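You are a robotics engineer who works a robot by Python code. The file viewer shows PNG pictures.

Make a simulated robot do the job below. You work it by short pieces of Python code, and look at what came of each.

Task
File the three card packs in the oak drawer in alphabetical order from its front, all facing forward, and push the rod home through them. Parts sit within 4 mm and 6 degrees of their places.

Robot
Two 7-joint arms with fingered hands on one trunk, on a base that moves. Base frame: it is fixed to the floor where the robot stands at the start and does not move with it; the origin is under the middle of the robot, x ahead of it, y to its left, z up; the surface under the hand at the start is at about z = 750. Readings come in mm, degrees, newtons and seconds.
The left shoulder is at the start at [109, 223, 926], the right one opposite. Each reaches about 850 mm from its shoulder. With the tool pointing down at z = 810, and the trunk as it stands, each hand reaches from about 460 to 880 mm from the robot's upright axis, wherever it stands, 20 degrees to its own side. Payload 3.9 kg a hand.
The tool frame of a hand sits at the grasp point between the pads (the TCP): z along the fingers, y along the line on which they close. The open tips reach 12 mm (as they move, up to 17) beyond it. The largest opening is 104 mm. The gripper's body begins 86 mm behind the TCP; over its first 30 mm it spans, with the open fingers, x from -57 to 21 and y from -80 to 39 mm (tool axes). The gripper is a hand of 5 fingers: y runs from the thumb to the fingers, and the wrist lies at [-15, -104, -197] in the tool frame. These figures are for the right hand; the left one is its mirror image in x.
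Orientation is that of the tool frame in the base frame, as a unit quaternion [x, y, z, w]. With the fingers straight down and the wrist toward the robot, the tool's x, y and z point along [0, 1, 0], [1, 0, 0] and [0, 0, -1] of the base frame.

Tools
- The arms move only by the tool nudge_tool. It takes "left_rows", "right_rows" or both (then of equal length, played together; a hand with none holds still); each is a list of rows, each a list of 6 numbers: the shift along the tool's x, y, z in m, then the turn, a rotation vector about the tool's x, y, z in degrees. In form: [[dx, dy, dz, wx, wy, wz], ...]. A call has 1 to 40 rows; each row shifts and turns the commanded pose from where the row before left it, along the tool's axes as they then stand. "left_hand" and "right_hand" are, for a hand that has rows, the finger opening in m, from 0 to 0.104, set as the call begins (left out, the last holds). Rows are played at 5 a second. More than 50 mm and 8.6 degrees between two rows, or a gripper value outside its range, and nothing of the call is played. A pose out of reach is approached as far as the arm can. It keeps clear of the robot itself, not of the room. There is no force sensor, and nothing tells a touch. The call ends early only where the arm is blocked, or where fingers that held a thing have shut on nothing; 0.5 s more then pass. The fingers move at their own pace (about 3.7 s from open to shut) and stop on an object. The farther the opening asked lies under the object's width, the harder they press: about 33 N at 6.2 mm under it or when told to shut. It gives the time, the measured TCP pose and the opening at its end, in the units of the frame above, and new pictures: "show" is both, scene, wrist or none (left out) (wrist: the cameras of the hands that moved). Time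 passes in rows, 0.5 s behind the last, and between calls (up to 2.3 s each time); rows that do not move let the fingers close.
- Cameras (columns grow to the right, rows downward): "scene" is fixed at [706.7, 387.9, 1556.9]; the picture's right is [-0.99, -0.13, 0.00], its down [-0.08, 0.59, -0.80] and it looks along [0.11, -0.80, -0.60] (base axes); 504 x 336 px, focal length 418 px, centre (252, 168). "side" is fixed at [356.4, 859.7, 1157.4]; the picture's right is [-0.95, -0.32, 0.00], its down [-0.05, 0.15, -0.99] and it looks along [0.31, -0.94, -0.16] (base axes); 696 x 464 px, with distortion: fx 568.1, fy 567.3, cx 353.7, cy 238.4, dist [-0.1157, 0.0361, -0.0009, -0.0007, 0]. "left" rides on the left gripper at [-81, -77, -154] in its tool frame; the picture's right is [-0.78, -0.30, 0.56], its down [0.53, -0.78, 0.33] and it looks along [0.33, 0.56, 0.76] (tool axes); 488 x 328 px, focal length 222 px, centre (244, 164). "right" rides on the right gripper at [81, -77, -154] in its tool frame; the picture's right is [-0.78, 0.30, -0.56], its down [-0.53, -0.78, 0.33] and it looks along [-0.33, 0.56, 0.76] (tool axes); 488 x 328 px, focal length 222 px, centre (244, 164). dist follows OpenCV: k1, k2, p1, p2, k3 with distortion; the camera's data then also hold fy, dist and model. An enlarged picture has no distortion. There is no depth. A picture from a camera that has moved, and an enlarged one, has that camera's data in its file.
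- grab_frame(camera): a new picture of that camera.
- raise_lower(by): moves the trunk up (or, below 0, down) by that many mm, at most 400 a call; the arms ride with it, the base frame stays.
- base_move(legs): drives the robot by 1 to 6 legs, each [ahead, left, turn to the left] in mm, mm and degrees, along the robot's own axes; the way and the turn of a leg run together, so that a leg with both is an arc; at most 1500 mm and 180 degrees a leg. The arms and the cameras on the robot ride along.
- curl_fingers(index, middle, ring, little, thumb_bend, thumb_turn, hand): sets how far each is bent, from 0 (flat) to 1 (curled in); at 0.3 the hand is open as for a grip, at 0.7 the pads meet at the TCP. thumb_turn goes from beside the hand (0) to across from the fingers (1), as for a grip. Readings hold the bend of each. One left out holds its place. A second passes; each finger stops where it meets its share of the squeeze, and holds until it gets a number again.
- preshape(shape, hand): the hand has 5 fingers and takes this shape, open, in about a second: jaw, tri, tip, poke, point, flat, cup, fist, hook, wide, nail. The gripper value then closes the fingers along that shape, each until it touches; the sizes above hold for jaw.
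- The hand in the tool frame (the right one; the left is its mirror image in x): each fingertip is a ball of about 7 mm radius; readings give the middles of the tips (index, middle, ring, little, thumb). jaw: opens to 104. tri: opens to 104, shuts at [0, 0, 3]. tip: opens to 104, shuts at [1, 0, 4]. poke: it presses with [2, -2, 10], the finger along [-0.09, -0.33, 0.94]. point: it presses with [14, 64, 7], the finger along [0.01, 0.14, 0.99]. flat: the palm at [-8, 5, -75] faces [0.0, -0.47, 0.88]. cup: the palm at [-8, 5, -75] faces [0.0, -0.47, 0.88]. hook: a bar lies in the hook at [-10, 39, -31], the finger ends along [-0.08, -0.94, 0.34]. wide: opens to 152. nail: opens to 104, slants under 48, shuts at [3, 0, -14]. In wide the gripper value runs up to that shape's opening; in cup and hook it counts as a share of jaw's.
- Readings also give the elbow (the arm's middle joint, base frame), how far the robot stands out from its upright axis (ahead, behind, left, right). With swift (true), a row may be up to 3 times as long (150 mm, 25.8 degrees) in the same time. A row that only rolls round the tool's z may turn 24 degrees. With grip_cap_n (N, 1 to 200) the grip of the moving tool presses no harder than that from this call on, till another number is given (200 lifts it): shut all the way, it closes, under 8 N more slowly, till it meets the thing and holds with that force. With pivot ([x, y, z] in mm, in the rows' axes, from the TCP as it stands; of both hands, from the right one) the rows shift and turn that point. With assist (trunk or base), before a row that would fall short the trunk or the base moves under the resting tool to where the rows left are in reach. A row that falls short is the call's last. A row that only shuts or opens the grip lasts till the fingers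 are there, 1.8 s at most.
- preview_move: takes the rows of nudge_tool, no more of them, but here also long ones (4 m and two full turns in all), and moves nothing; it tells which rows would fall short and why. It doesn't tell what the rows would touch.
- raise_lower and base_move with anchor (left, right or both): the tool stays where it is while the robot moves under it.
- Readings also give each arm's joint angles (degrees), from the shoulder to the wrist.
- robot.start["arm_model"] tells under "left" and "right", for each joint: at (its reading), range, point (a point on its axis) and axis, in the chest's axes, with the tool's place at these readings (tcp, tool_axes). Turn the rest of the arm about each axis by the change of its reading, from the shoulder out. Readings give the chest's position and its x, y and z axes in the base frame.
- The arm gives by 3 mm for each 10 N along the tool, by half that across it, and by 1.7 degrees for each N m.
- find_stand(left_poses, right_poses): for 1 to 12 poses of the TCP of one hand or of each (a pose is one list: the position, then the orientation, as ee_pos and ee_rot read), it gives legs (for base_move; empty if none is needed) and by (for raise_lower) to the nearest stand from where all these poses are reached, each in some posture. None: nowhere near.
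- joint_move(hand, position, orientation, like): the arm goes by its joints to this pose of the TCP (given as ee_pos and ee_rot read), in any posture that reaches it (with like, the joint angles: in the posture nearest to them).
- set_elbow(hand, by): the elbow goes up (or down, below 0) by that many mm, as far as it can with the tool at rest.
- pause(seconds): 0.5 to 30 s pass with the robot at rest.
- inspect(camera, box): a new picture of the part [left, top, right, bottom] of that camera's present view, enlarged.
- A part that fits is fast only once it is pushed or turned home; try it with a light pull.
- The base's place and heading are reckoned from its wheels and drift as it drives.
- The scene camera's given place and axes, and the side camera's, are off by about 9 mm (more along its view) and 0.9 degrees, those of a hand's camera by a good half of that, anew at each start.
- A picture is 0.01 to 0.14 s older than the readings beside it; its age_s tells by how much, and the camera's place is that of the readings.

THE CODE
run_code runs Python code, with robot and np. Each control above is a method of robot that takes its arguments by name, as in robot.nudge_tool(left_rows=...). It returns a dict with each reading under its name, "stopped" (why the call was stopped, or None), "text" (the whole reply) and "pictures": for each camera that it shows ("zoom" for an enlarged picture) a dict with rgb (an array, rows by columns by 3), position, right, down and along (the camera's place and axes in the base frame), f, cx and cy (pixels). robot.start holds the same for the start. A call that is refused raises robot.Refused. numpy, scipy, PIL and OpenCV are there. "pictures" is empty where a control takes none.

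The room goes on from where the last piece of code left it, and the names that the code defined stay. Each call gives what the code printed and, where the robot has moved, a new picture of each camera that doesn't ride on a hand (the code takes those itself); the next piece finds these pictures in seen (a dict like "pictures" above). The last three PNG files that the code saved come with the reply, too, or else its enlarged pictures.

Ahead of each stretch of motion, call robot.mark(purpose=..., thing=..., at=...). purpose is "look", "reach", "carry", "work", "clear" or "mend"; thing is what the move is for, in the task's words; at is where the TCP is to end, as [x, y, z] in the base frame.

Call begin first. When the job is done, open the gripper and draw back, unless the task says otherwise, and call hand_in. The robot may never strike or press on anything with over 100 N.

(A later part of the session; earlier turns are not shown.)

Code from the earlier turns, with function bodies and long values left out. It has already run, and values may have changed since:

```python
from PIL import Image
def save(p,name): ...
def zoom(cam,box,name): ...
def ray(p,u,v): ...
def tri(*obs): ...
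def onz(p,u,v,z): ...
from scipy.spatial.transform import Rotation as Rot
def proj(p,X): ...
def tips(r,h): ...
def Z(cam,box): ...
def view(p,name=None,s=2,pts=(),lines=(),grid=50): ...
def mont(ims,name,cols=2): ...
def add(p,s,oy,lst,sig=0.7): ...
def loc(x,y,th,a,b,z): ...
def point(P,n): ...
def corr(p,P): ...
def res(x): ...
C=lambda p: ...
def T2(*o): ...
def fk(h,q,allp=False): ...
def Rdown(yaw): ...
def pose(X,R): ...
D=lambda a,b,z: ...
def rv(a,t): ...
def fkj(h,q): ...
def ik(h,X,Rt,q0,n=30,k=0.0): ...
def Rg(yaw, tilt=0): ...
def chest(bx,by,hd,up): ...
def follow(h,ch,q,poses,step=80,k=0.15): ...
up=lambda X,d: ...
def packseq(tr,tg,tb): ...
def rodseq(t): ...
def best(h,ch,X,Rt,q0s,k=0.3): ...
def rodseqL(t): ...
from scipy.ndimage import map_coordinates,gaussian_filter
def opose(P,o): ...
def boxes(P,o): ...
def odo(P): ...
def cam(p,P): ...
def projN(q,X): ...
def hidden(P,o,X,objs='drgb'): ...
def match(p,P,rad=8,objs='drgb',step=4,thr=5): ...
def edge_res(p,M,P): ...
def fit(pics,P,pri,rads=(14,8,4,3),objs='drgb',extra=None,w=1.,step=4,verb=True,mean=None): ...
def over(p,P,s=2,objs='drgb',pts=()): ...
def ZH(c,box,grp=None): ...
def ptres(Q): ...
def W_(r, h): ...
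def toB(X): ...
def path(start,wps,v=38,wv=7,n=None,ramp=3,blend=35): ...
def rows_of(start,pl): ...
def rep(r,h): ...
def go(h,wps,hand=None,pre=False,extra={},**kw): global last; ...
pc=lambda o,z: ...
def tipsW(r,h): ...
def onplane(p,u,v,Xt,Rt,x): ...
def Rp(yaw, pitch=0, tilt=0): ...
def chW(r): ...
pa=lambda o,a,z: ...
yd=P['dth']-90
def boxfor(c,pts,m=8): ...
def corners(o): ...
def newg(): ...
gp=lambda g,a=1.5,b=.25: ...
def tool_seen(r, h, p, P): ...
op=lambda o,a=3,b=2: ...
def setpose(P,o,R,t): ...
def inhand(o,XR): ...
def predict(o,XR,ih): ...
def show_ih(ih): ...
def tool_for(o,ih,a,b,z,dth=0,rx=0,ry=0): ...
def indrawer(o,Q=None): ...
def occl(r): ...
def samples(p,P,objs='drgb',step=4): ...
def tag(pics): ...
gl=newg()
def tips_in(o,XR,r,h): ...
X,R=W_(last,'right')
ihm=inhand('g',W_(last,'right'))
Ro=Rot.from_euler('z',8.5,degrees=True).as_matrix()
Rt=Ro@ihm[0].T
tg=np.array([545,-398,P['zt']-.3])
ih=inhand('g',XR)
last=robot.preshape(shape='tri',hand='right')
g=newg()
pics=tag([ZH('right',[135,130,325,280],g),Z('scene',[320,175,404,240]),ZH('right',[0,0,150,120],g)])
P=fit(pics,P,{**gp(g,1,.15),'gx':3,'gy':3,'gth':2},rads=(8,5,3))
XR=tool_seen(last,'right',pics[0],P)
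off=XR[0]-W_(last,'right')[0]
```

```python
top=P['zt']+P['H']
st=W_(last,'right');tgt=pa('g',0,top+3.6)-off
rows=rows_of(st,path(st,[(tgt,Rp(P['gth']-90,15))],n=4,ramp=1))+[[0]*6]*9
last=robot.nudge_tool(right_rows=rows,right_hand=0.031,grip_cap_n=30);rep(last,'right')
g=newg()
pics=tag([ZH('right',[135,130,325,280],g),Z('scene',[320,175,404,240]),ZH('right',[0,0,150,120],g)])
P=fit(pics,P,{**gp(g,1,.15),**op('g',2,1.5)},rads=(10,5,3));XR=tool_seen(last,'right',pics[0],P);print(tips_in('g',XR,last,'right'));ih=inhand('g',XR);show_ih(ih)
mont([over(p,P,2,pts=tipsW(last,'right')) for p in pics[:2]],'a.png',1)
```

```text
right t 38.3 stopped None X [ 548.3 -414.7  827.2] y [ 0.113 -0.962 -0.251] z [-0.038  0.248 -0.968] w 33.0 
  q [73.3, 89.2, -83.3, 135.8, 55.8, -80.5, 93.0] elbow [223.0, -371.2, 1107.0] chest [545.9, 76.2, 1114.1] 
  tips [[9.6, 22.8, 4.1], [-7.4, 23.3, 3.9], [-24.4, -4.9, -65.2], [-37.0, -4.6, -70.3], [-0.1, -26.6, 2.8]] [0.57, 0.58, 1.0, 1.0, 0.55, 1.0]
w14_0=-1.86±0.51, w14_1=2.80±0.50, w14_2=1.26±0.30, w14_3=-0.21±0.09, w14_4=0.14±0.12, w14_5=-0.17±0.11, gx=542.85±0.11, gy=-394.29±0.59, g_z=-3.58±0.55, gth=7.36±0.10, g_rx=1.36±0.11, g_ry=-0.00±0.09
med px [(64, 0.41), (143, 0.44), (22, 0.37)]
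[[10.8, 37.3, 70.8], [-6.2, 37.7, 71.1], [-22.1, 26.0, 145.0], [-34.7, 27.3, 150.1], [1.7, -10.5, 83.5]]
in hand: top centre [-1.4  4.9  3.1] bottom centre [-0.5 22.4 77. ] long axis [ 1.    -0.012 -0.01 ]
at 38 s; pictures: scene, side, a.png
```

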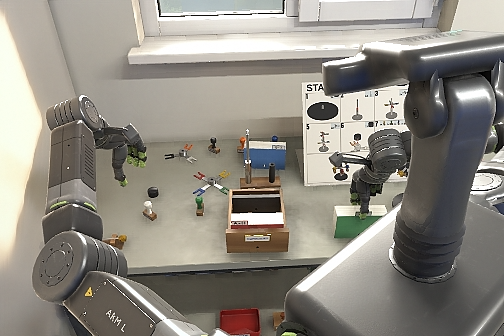

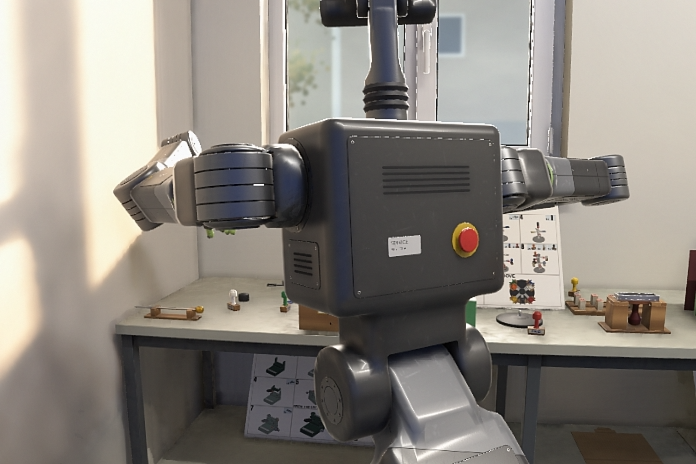

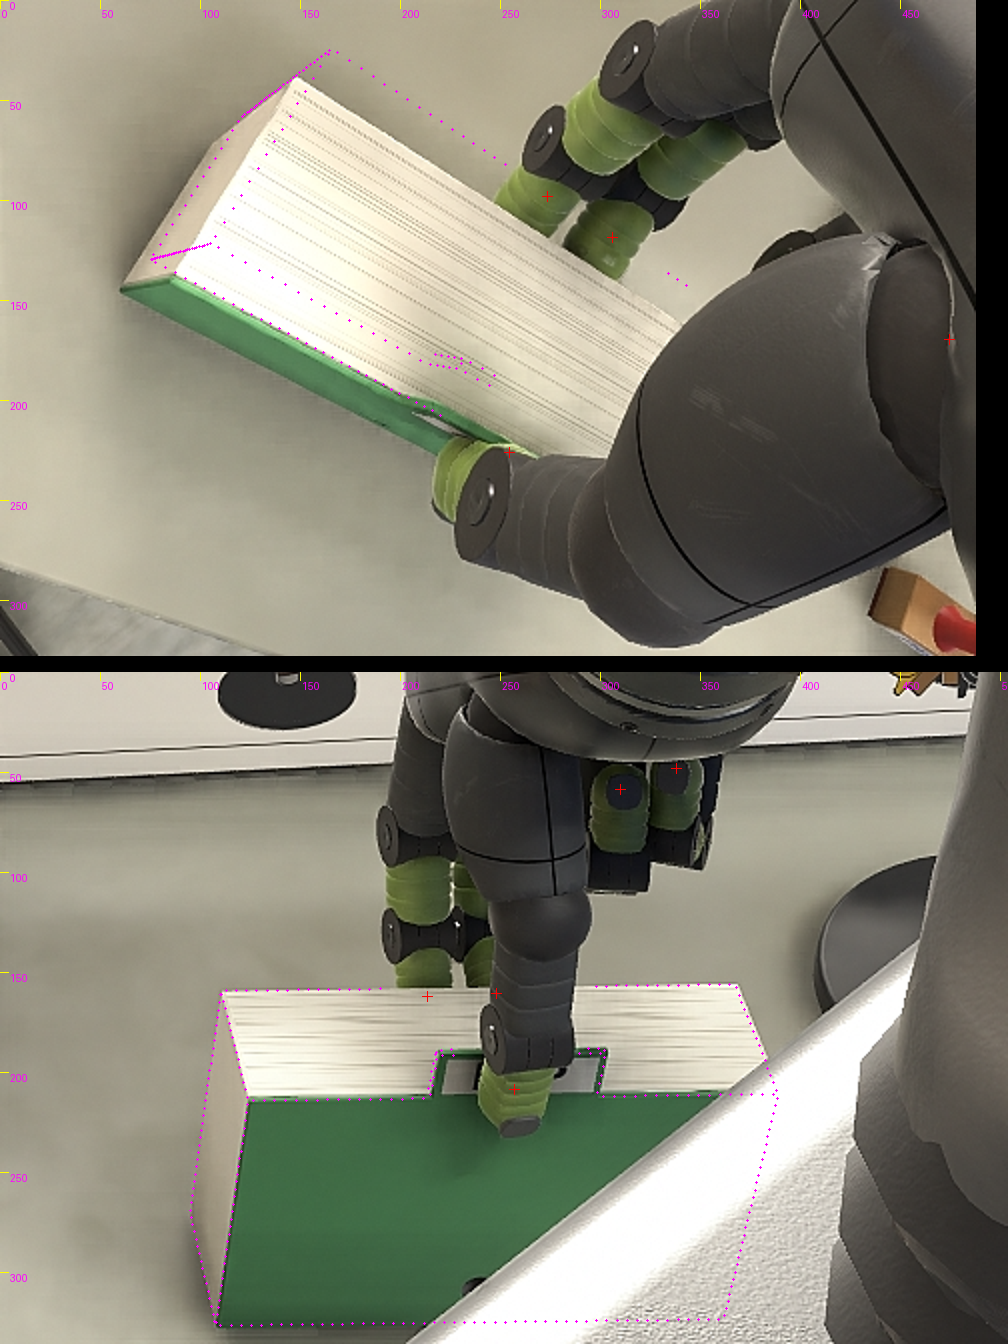

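```python
def score(pics,Q,o):
    s=[]
    for p in pics:
        n=sum(len(e[2]) for e in samples(p,Q,o,4))
        if n>10:s.append((abs(edge_res(p,match(p,Q,2,o,4,10),Q))<1).sum()/n)
    return np.mean(s)
def mfit(pics,pri,o,shifts,rads=(10,5,3)):
    global P
    out=[]
    for s in shifts:
        Q=dict(P);Q[o+'x']+=s[0];Q[o+'y']+=s[1];Q[o+'_z']+=s[2];Q=fit(pics,Q,pri,rads=rads,verb=False);out.append((score(pics,Q,o),Q))
    print('scores',[round(x[0],2) for x in out]);P=max(out,key=lambda x:x[0])[1];print({k:round(P[k],2) for k in pri})
for i in range(6):P[g+str(i)]=0
P.update(gx=544,gy=-392,g_z=0,g_rx=1)
mfit(pics,{**gp(g,1,.15),**op('g',2,1.5)},'g',[(0,0,0),(0,3,0),(0,-3,0)]);XR=tool_seen(last,'right',pics[0],P);print(tips_in('g',XR,last,'right'));ih=inhand('g',XR);show_ih(ih)
prev=pics;im0=over(pics[0],P,2)
robot.mark(purpose='carry',thing='I-P card pack',at=toB(D(0,74,88)))
X,R=W_(last,'right');go('right',[(X+[4,0,15],R)],n=3,ramp=1)
predict('g',W_(last,'right'),ih)
g=newg()
pics=tag([ZH('right',[135,130,325,280],g),Z('scene',[320,175,404,240]),ZH('right',[0,0,150,120],g)])
mfit(pics,{**gp(g,1,.15),**op('g',2,1.5)},'g',[(0,0,0),(0,3,0),(0,-3,0)]);XR=tool_seen(last,'right',pics[0],P);print(tips_in('g',XR,last,'right'));ih=inhand('g',XR);show_ih(ih)
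mont([im0,over(pics[0],P,2)],'a.png',1);over(pics[1],P,2).save('b.png')
```

```text
scores [np.float64(0.67), np.float64(0.71), np.float64(0.48)]
{'w14_0': np.float64(1.8), 'w14_1': np.float64(1.12), 'w14_2': np.float64(0.96), 'w14_3': np.float64(0.01), 'w14_4': np.float64(0.2), 'w14_5': np.float64(0.1), 'gx': np.float64(543.6), 'gy': np.float64(-388.62), 'g_z': np.float64(1.36), 'gth': np.float64(7.08), 'g_rx': np.float64(1.62), 'g_ry': np.float64(0.1)}
[[7.9, 46.1, 68.5], [-9.1, 46.6, 68.8], [-25.4, 34.2, 142.5], [-37.9, 35.5, 147.6], [-1.4, -1.8, 80.8]]
in hand: top centre [ 1.5 -4.3  2.7] bottom centre [ 2.1 12.5 76.8] long axis [ 1.    -0.009 -0.007]
right t 39.4 stopped None X [ 553.  -413.2  841.7] y [ 0.114 -0.961 -0.253] z [-0.04   0.25  -0.967] w 33.6 
  q [74.7, 89.0, -81.4, 136.2, 58.4, -82.8, 92.2] elbow [223.9, -373.1, 1103.9] chest [546.1, 76.0, 1114.1] 
  tips [[9.3, 23.2, 4.3], [-8.9, 23.1, 3.9], [-24.4, -4.9, -65.2], [-37.0, -4.6, -70.3], [1.2, -27.5, 2.8]] [0.57, 0.57, 1.0, 1.0, 0.55, 1.0]
scores [np.float64(0.77), np.float64(0.69), np.float64(0.77)]
{'w15_0': np.float64(1.17), 'w15_1': np.float64(0.46), 'w15_2': np.float64(-0.22), 'w15_3': np.float64(0.13), 'w15_4': np.float64(0.18), 'w15_5': np.float64(0.11), 'gx': np.float64(548.96), 'gy': np.float64(-386.36), 'g_z': np.float64(15.44), 'gth': np.float64(6.2), 'g_rx': np.float64(2.57), 'g_ry': np.float64(-1.08)}
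[[10.7, 45.9, 70.0], [-7.5, 46.1, 71.0], [-20.9, 33.0, 144.8], [-33.4, 34.5, 150.1], [2.4, -3.3, 82.1]]
in hand: top centre [-1.2 -3.4  4.1] bottom centre [ 1.1 12.2 78.4] long axis [ 0.999  0.005 -0.032]
at 39 s; pictures: scene, side, a.png, b.png
```

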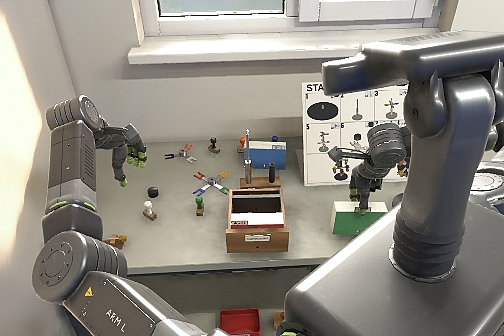

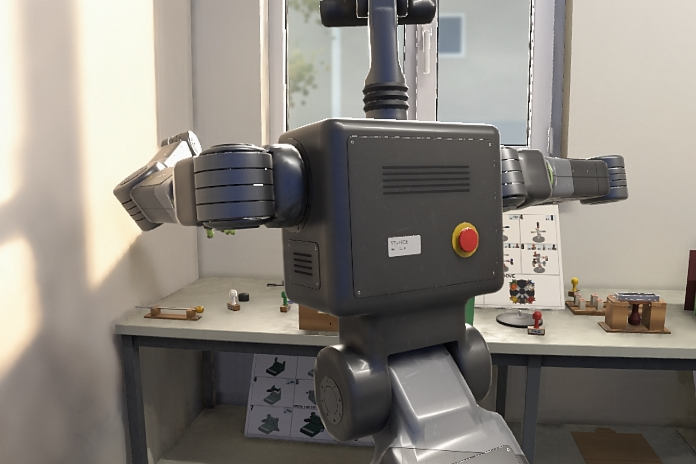

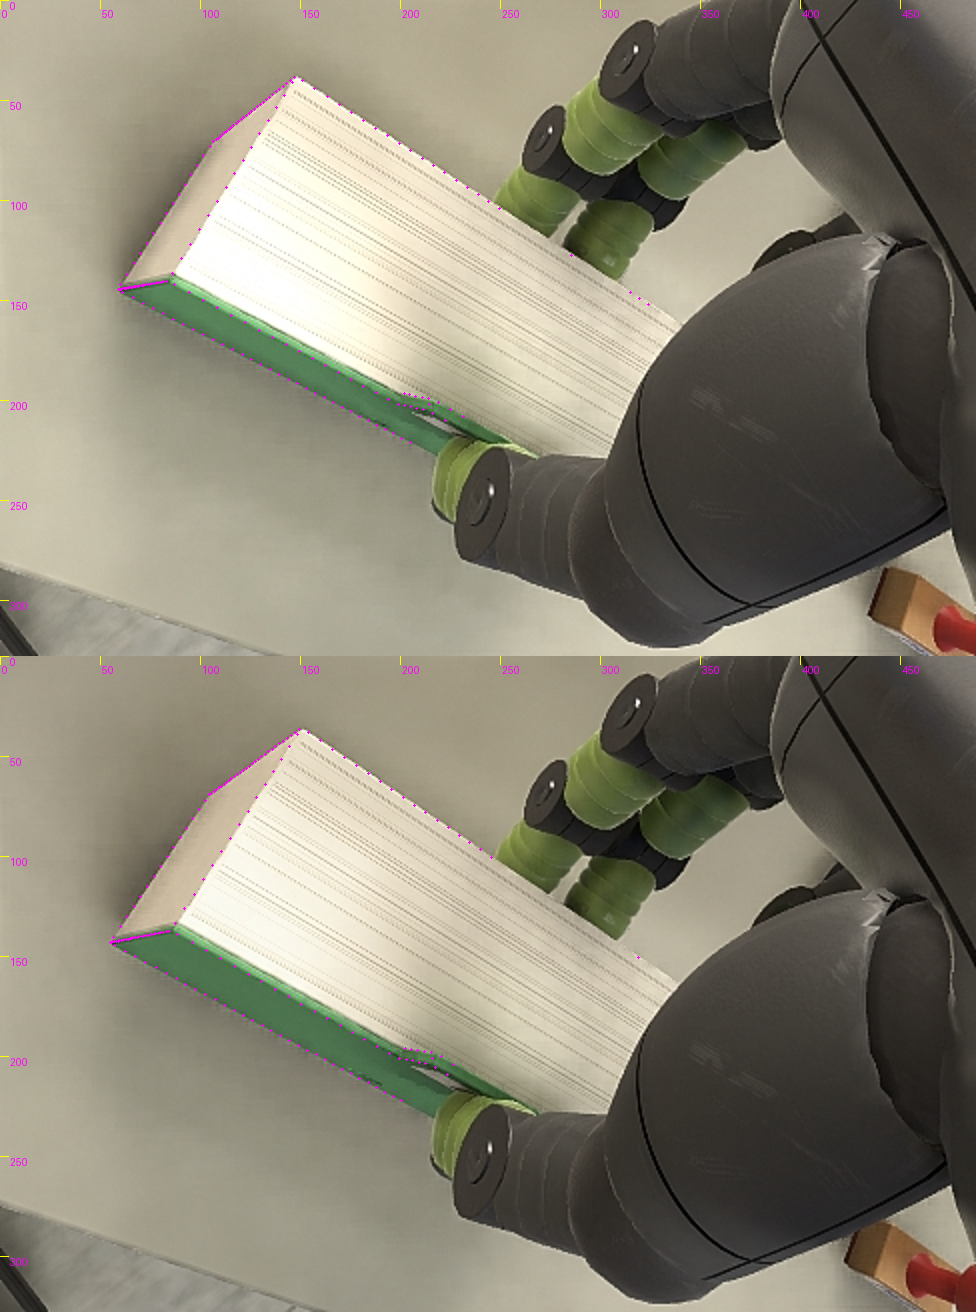

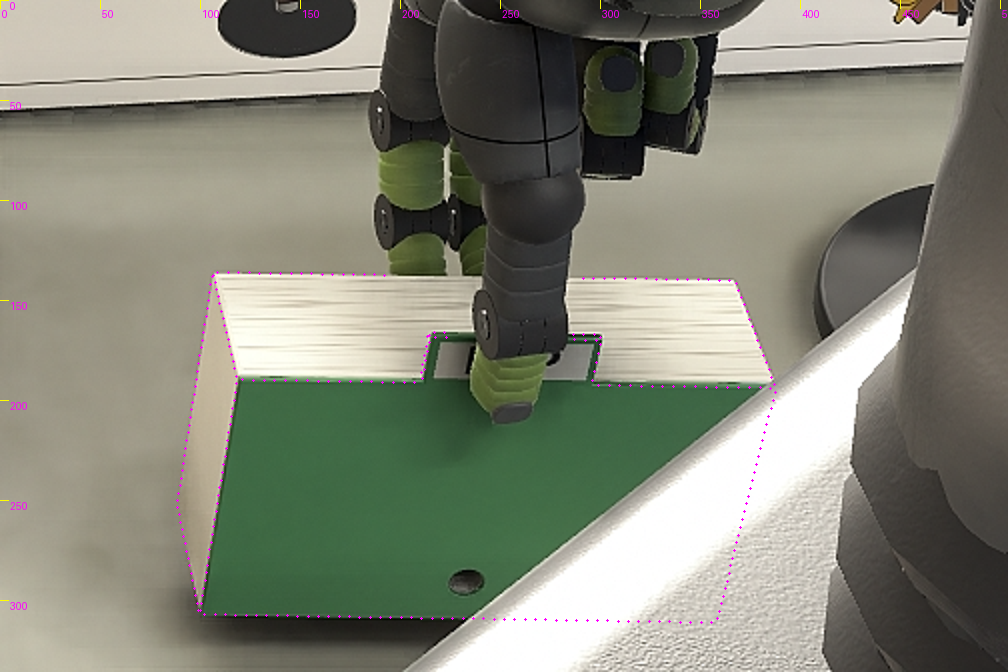

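```python
np.set_printoptions(legacy='1.25',suppress=True)
ihm=inhand('g',W_(last,'right'));prev=pics
go('right',[tool_for('g',ihm,-185,66,74),tool_for('g',ihm,-25,66,72),tool_for('g',ihm,0,60,63)],v=28,blend=30)
predict('g',W_(last,'right'),ihm)
g=newg()
def dpics(g):return tag([ZH('right',[135,130,325,280],g),ZH('right',[70,90,330,290],g),Z('scene',[195,160,325,254]),ZH('left',[340,10,488,150],gl)])
pics=dpics(g)
mont([over(p,P,1.5) for p in pics],'a.png',2)
```

```text
right t 42.5 stopped None X [ 810.6 -395.5  892.7] y [ 0.141 -0.967 -0.211] z [-0.054  0.205 -0.977] w 33.6 
  q [89.1, 39.3, -82.7, 104.0, 61.9, -101.0, 100.4] elbow [494.6, -433.3, 1088.0] chest [547.8, 76.4, 1117.0] 
  tips [[9.3, 23.2, 4.3], [-8.9, 23.1, 3.9], [-24.4, -4.9, -65.2], [-37.0, -4.6, -70.3], [-0.1, -26.4, 2.6]] [0.57, 0.57, 1.0, 1.0, 0.55, 1.0]
at 42 s; pictures: scene, side, a.png
```

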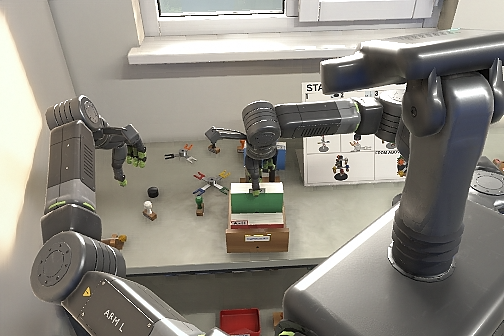

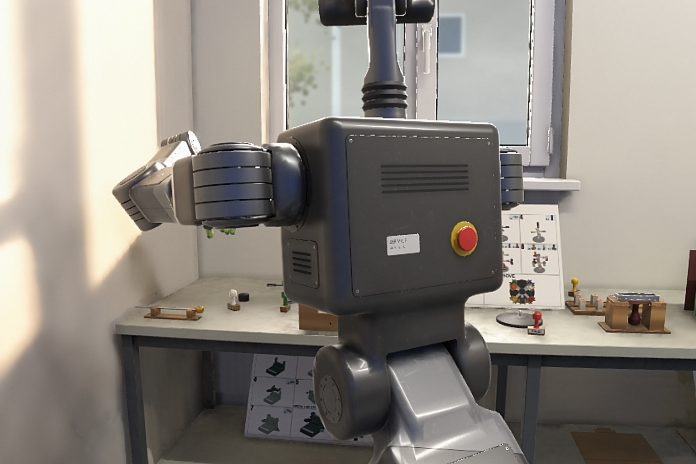

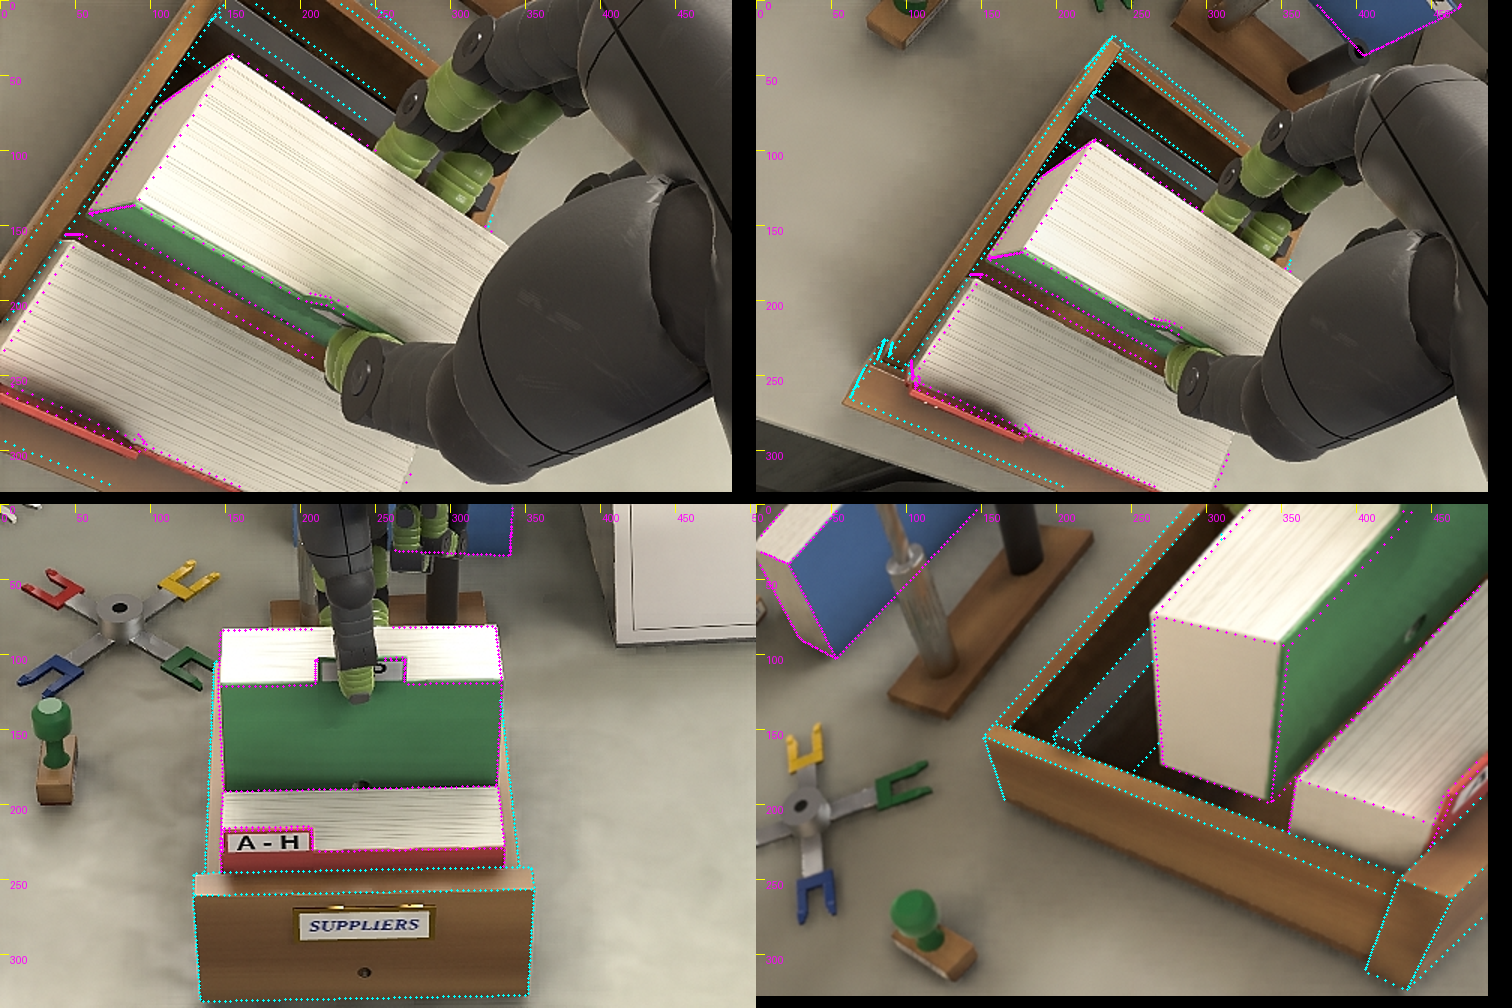

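```python
def dfit(o,pics,g):
    global P
    P=fit(pics[2:],P,{**gp(gl),**op(o)},rads=(6,4,2),step=3,verb=False);indrawer(o)
    best_=[]
    for s in [(0,0,0),(1.5,-1,0),(1.5,1,0)]:
        Q=dict(P)
        for i in range(6):Q[g+str(i)]=s[i] if i<3 else 0
        Q=fit(pics[:2],Q,gp(g),rads=(6,4,3),step=3,verb=False);best_.append((score(pics[:2],Q,'drgb'),Q))
    P=max(best_,key=lambda x:x[0])[1]
    P=fit(pics,P,{**gp(g),**gp(gl),**op(o)},rads=(3,2),step=3);indrawer(o);XR=tool_seen(last,'right',pics[0],P);show_ih(inhand(o,XR));print(tips_in(o,XR,last,'right'))
    mont([over(p,P,1.5) for p in pics],'a.png',2)
dfit('g',pics,g)
```

```text
g a,b,z [-0.1  61.93 65.17] yaw -0.43 rx 0.31 ry -0.46
    fbl [63.3 62.4 65.7]    fbr [-63.5  61.5  64.7]    bbl [ 63.  102.3  65.5]    bbr [-63.8 101.3  64.5]    ftl [ 62.7  62.8 141.5]    ftr [-64.1  61.9 140.5]
w16_0=2.30±0.17, w16_1=-0.17±0.17, w16_2=0.72±0.07, w16_3=0.25±0.04, w16_4=0.04±0.04, w16_5=0.06±0.03, w8_0=-1.09±0.25, w8_1=0.06±0.25, w8_2=0.35±0.20, w8_3=0.02±0.03, w8_4=-0.14±0.04, w8_5=0.06±0.04, gx=805.07±0.05, gy=-373.68±0.07, g_z=65.19±0.10, gth=7.62±0.06, g_rx=0.13±0.06, g_ry=-0.57±0.05
med px [(390, 0.32), (680, 0.29), (645, 0.37), (637, 0.34)]
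g a,b,z [-0.02 62.06 65.19] yaw -0.22 rx 0.13 ry -0.57
    fbl [63.4 62.3 65.8]    fbr [-63.5  61.8  64.6]    bbl [ 63.3 102.2  65.7]    bbr [-63.6 101.7  64.5]    ftl [ 62.7  62.5 141.7]    ftr [-64.2  62.  140.4]
in hand: top centre [-1.6 -3.6  4. ] bottom centre [ 0.8 12.  78.3] long axis [ 0.999  0.011 -0.035]
[[11.2, 45.9, 69.8], [-7.0, 46.3, 70.8], [-20.4, 33.3, 144.6], [-32.8, 34.8, 150.0], [1.3, -2.1, 81.9]]
at 42 s; pictures: a.png
```

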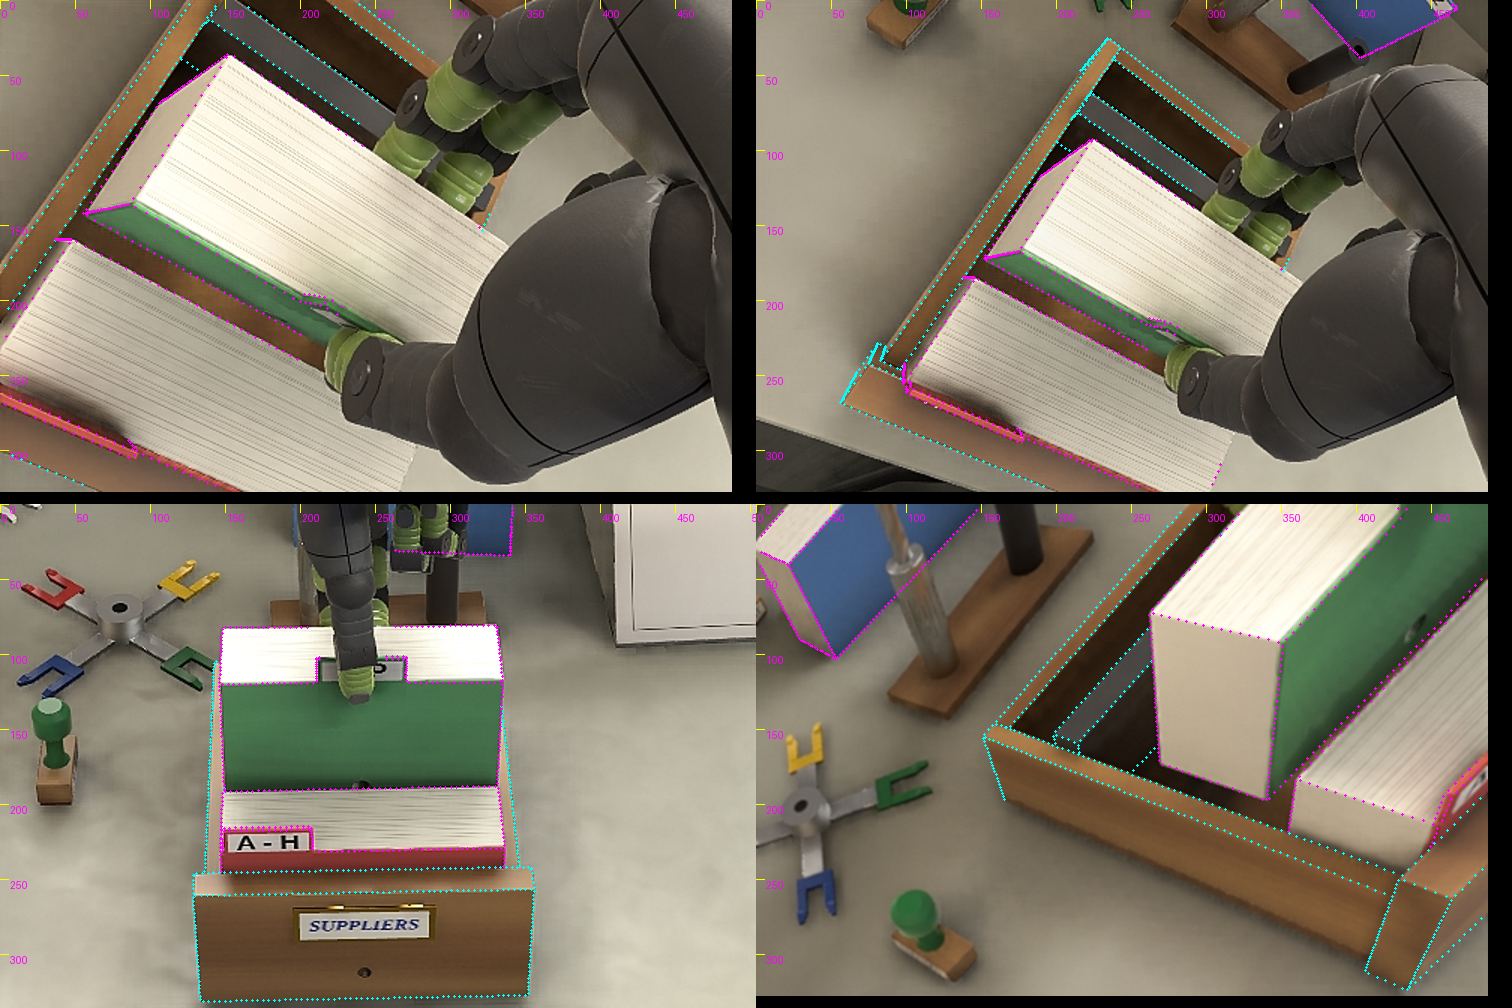

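```python
ihm=inhand('g',W_(last,'right'))
go('right',[tool_for('g',ihm,0,58.5,54),tool_for('g',ihm,0,55.2,28),tool_for('g',ihm,0,53.8,10.8)],v=9,ramp=2,blend=6)
predict('g',W_(last,'right'),ihm)
g=newg();pics=dpics(g);dfit('g',pics,g)
```

```text
right t 44.5 stopped None X [ 811.  -387.6  839.5] y [ 0.137 -0.968 -0.211] z [-0.058  0.205 -0.977] w 33.6 
  q [84.6, 38.3, -86.3, 103.8, 57.3, -96.8, 103.4] elbow [493.6, -431.3, 1063.2] chest [548.7, 73.9, 1114.8] 
  tips [[9.3, 23.2, 4.3], [-8.9, 23.1, 3.9], [-24.4, -4.9, -65.2], [-37.0, -4.6, -70.3], [-0.1, -26.4, 2.6]] [0.57, 0.57, 1.0, 1.0, 0.55, 1.0]
g a,b,z [ 1.08 55.64 10.35] yaw 0.77 rx -0.83 ry -0.48
    fbl [64.5 54.8 10.9]    fbr [-62.3  56.5   9.8]    bbl [65.  94.6 11.5]    bbr [-61.8  96.3  10.4]    ftl [63.9 53.7 86.7]    ftr [-63.   55.4  85.7]
w17_0=1.19±0.16, w17_1=0.93±0.18, w17_2=1.40±0.07, w17_3=0.08±0.05, w17_4=0.03±0.04, w17_5=0.01±0.04, w8_0=-0.34±0.29, w8_1=-0.66±0.30, w8_2=1.05±0.24, w8_3=-0.07±0.03, w8_4=-0.07±0.05, w8_5=0.16±0.04, gx=804.87±0.14, gy=-366.39±0.22, g_z=10.84±0.14, gth=8.51±0.08, g_rx=-0.31±0.14, g_ry=-0.24±0.11
med px [(287, 0.41), (517, 0.3), (745, 0.38), (593, 0.31)]
g a,b,z [ 0.78 54.81 10.84] yaw 0.67 rx -0.31 ry -0.24
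    fbl [64.2 54.1 11.1]    fbr [-62.7  55.5  10.6]    bbl [64.7 93.9 11.3]    bbr [-62.2  95.4  10.8]    ftl [63.9 53.7 87. ]    ftr [-63.   55.1  86.4]
in hand: top centre [-1.3 -2.2  3.4] bottom centre [ 1.1 14.2 77.6] long axis [ 0.999 -0.008 -0.031]
[[10.4, 44.6, 69.3], [-7.8, 44.5, 70.3], [-21.0, 32.0, 144.3], [-33.4, 33.4, 149.6], [1.4, -3.5, 81.9]]
at 44 s; pictures: scene, side, a.png
```

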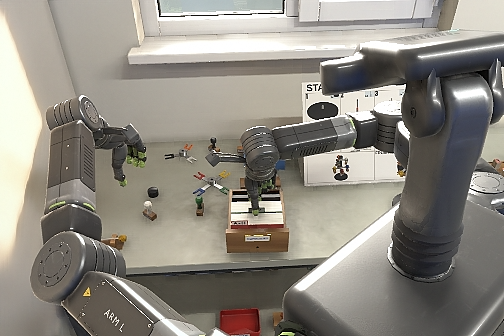

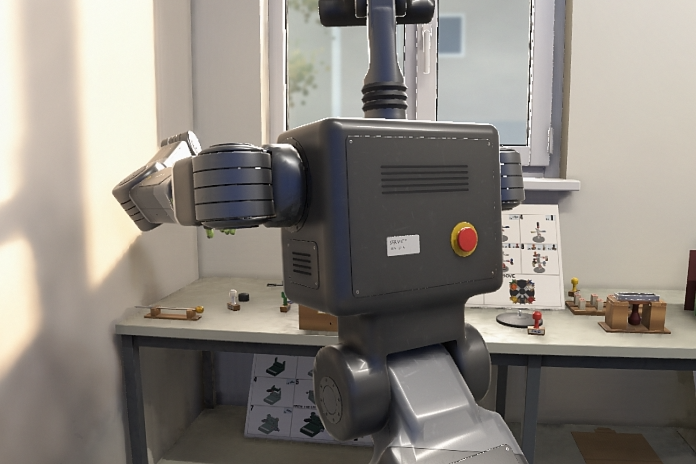

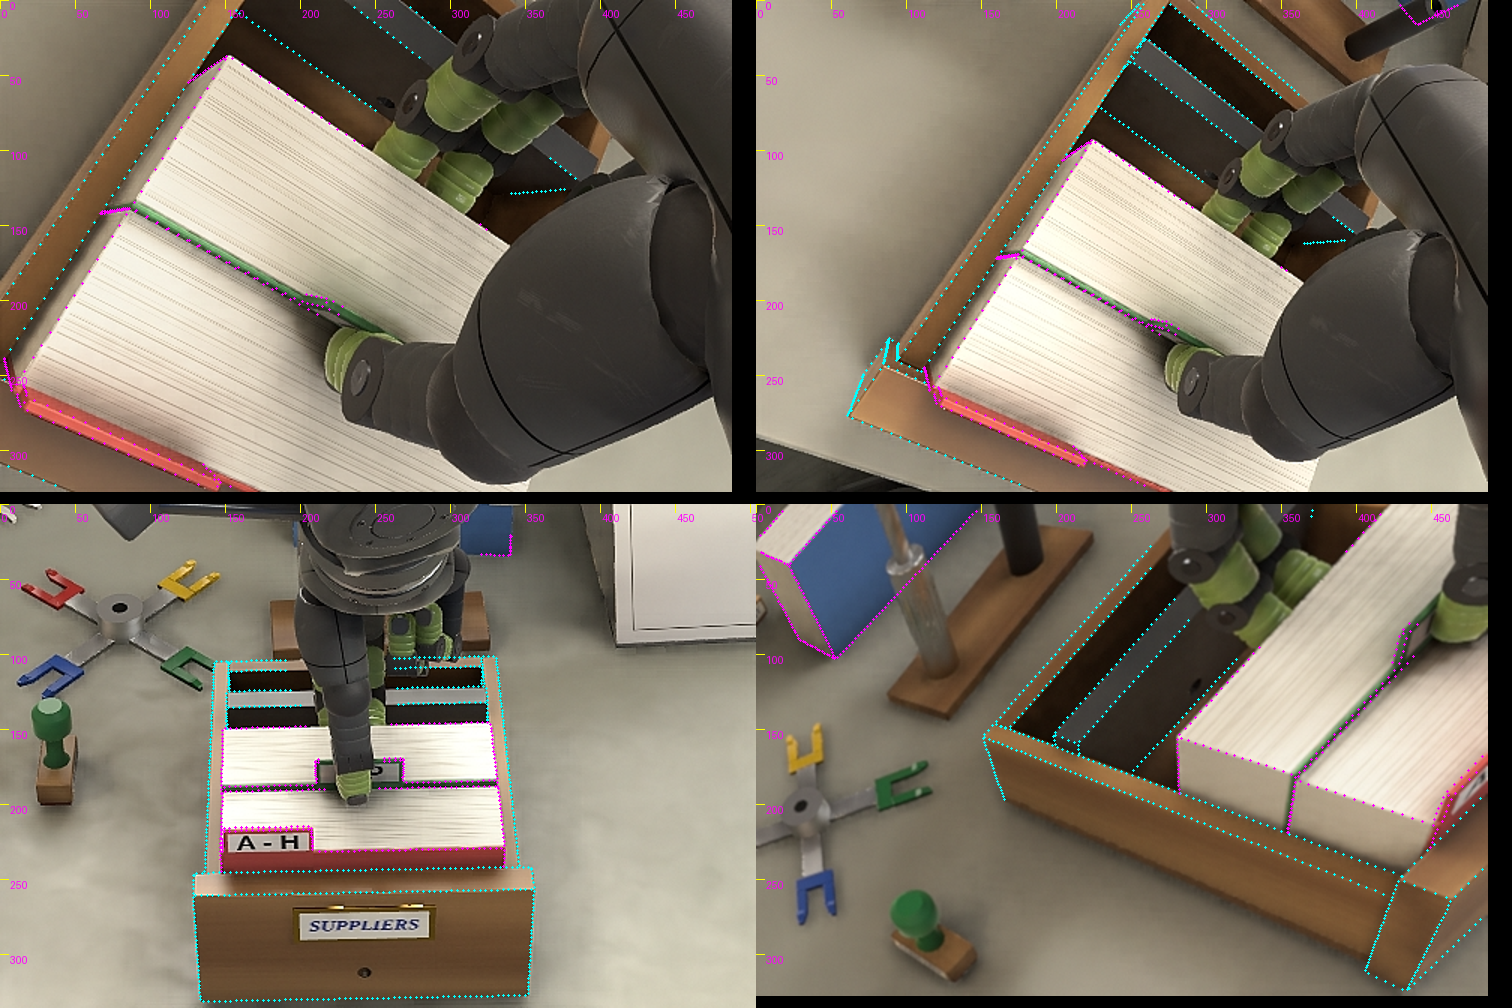

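```python
e=tag([Z('scene',[214,185,298,241])])[0]
def line_fit(p,A,Bq,rad=6,n=60):
    q=cam(p,P);X=A+(Bq-A)*np.linspace(0,1,n)[:,None];uv=projN(q,X);d=uv[-1]-uv[0];d/=np.linalg.norm(d);nn=np.array([-d[1],d[0]]);s=np.arange(-rad,rad+.01,.25)
    im=gaussian_filter(p['rgb'].astype(float).mean(2),.8);G=uv[:,None]+nn*s[None,:,None]-.5;pr=map_coordinates(im,[G[...,1],G[...,0]],order=1);gr=abs(np.gradient(pr,axis=1));j=gr.argmax(1)
    return uv+nn*s[j][:,None],gr.max(1)
Rd,td=opose(P,'d')
for nm,b,z in(('g back',94.6,86.8),('follower',137.1,62)):
    uv,w=line_fit(e,D(60,b,z),D(-60,b,z),5,25)
    print(nm,[(round(float(v[0])),round(float(-v[1]),1)) for v in[(onz(cam(e,P),*u,P['zt']+z)-td)@Rd for u in uv]])
view(e,'a.png',s=2.5)
Image.fromarray(np.dstack([prev[0]['rgb'][...,1],pics[0]['rgb'][...,1],pics[0]['rgb'][...,1]])).resize((976,656)).save('b.png')
```

```text
g back [(60, 93.8), (55, 94.4), (50, 94.1), (45, 93.9), (40, 93.8), (35, 94.5), (30, 94.4), (25, 94.3), (20, 93.9), (15, 94.5), (10, 92.3), (5, 92.3), (0, 94.0), (-5, 94.4), (-10, 94.4), (-15, 94.4), (-20, 94.2), (-25, 94.6), (-30, 94.4), (-35, 94.4), (-40, 94.7), (-45, 94.9), (-50, 94.6), (-55, 95.2), (-60, 94.9)]
follower [(60, 137.3), (55, 137.6), (50, 137.6), (45, 137.4), (40, 137.4), (35, 137.3), (30, 137.6), (25, 137.4), (20, 140.5), (15, 135.4), (10, 138.5), (5, 137.8), (0, 140.6), (-5, 135.9), (-10, 140.6), (-15, 137.9), (-20, 137.5), (-25, 137.6), (-30, 137.4), (-35, 137.2), (-40, 137.7), (-45, 137.5), (-50, 137.6), (-55, 137.3), (-60, 137.3)]
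at 44 s; pictures: a.png, b.png
```

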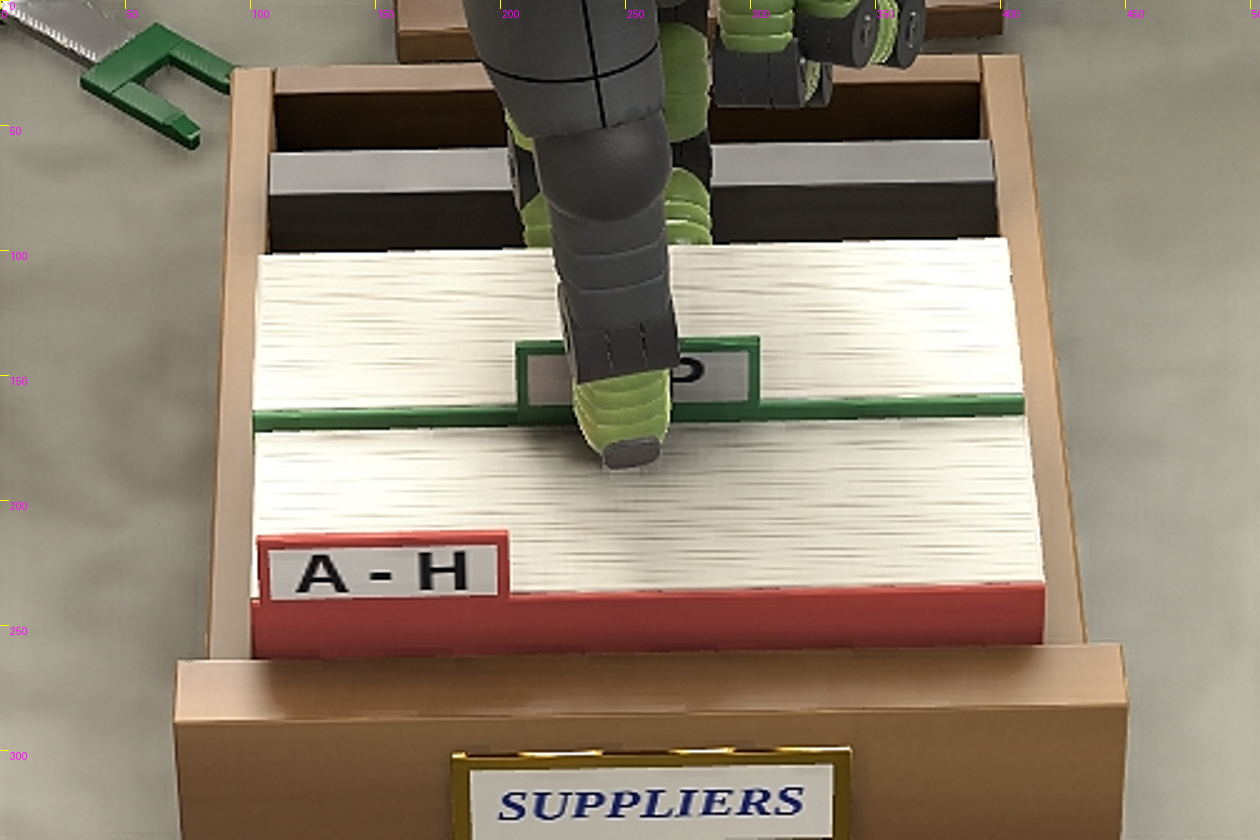

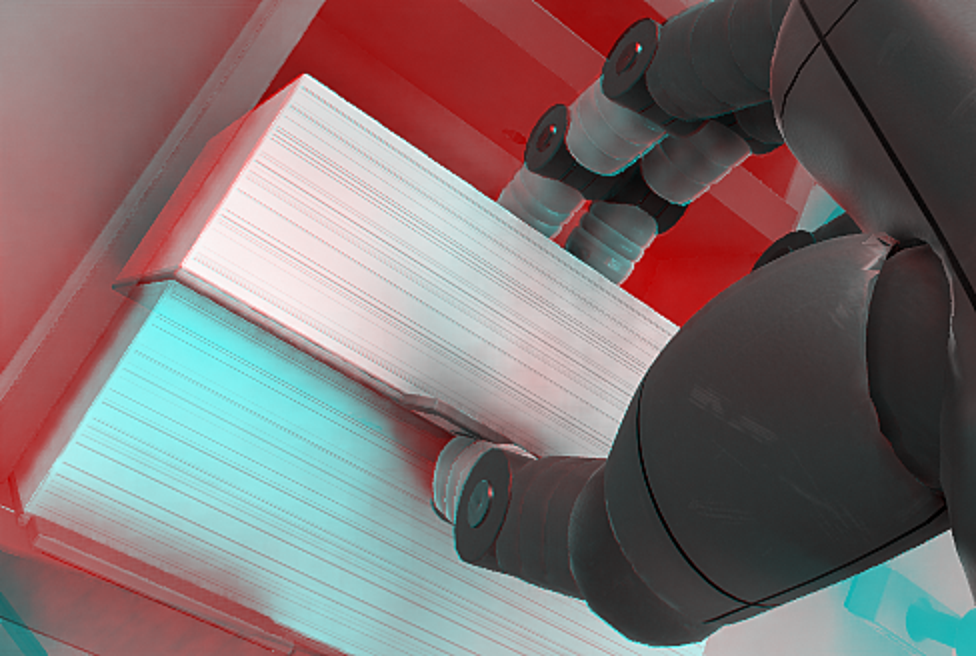

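```python
Rd,td=opose(P,'d')
def rel(h,a=0,b=0,z=0,yaw=0,rx=0,ry=0,n=1):
    st=W_(last,h);Rn=Rd@Rot.from_euler('ZXY',[yaw,rx,ry],degrees=True).as_matrix()@Rd.T@st[1]
    return rows_of(st,path(st,[(st[0]+Rd@[a,-b,z],Rn)],n=n,ramp=0))
last=robot.nudge_tool(right_rows=rel('right',-.6,-1.1,-1.3,yaw=-.25,rx=.2));rep(last,'right')
g=newg();pics=dpics(g);dfit('g',pics,g)
Rb=Rp(P['bth']-90,8);gb=pa('b',0,top-4.2)
st=W_(last,'right')
seq=[('up',st[0]+[0,0,55],st[1]),('mid',np.array([786,-570,905.]),Rb),('b+',gb+[-4,0,62],Rb),('b',gb,Rb),('top',gb+[0,20,212],Rb),('over',D(0,125,285),Rp(yd,8)),('d',D(0,116,150),Rp(yd,8))]
for o in follow('right',chW(last),last['right_joint angles'],seq,step=40):print('  ',*o)
print(robot.preview_move(right_rows=rows_of(st,[(x[1],x[2]) for x in seq]))['text'])
```

```text
right t 44.7 stopped None X [ 810.9 -387.5  839.4] y [ 0.137 -0.968 -0.211] z [-0.056  0.205 -0.977] w 33.6 
  q [84.5, 38.4, -86.3, 103.8, 57.3, -96.8, 103.5] elbow [493.6, -431.3, 1063.2] chest [548.6, 73.9, 1114.9] 
  tips [[9.3, 23.2, 4.3], [-8.9, 23.1, 3.9], [-24.4, -4.9, -65.2], [-37.0, -4.6, -70.3], [-0.1, -26.4, 2.6]] [0.57, 0.57, 1.0, 1.0, 0.55, 1.0]
g a,b,z [ 1.11 55.67 10.3 ] yaw 0.79 rx -0.86 ry -0.55
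    fbl [64.5 54.8 10.9]    fbr [-62.3  56.6   9.7]    bbl [65.1 94.6 11.5]    bbr [-61.8  96.4  10.3]    ftl [63.8 53.7 86.8]    ftr [-63.1  55.4  85.5]
w18_0=1.18±0.16, w18_1=0.88±0.18, w18_2=1.49±0.08, w18_3=0.09±0.05, w18_4=0.01±0.04, w18_5=-0.02±0.04, w8_0=-0.14±0.30, w8_1=-0.64±0.30, w8_2=1.16±0.24, w8_3=-0.06±0.03, w8_4=-0.06±0.05, w8_5=0.14±0.04, gx=804.89±0.14, gy=-366.42±0.22, g_z=10.82±0.14, gth=8.50±0.08, g_rx=-0.38±0.14, g_ry=-0.29±0.11
med px [(287, 0.42), (512, 0.28), (744, 0.36), (587, 0.3)]
g a,b,z [ 0.78 54.84 10.82] yaw 0.65 rx -0.38 ry -0.29
    fbl [64.2 54.1 11.1]    fbr [-62.6  55.6  10.5]    bbl [64.7 94.  11.4]    bbr [-62.2  95.4  10.8]    ftl [63.8 53.6 87. ]    ftr [-63.   55.1  86.4]
in hand: top centre [-1.3 -2.2  3.2] bottom centre [ 1.  14.2 77.3] long axis [ 1.    -0.007 -0.03 ]
[[10.4, 44.6, 69.1], [-7.8, 44.5, 70.0], [-21.0, 32.2, 144.0], [-33.4, 33.5, 149.3], [1.4, -3.5, 81.7]]
   up [ 93.  39. -87. 105.  65. -99. 103.] 0.0 16 [ 509. -434. 1102.]
   mid [ 96.  46. -91.  81.  62. -86.  82.] 0.0 29 [ 470. -441. 1115.]
   b+ [ 93.  32. -88.  42.  63. -73.  60.] 0.0 40 [ 547. -423. 1099.]
   b [ 86.  29. -87.  37.  61. -67.  60.] 0.0 35 [ 559. -415. 1067.]
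   top [106.  30. -83.  41.  63. -88.  55.] 0.0 27 [ 553. -415. 1167.]
   over [ 113.   39.  -90.   96.   75. -102.   93.] 0.0 13 [ 497. -427. 1192.]
   d [102.  41. -99. 103.  66. -90. 103.] 0.0 25 [ 497. -435. 1139.]
every row is in reach
right fingertips at the last pose, as now bent (base frame): [[812.0, -451.0, 889.0], [794.0, -453.0, 889.0], [776.0, -437.0, 961.0], [764.0, -439.0, 967.0], [797.0, -403.0, 897.0]]
at 45 s; pictures: scene, side, a.png
```

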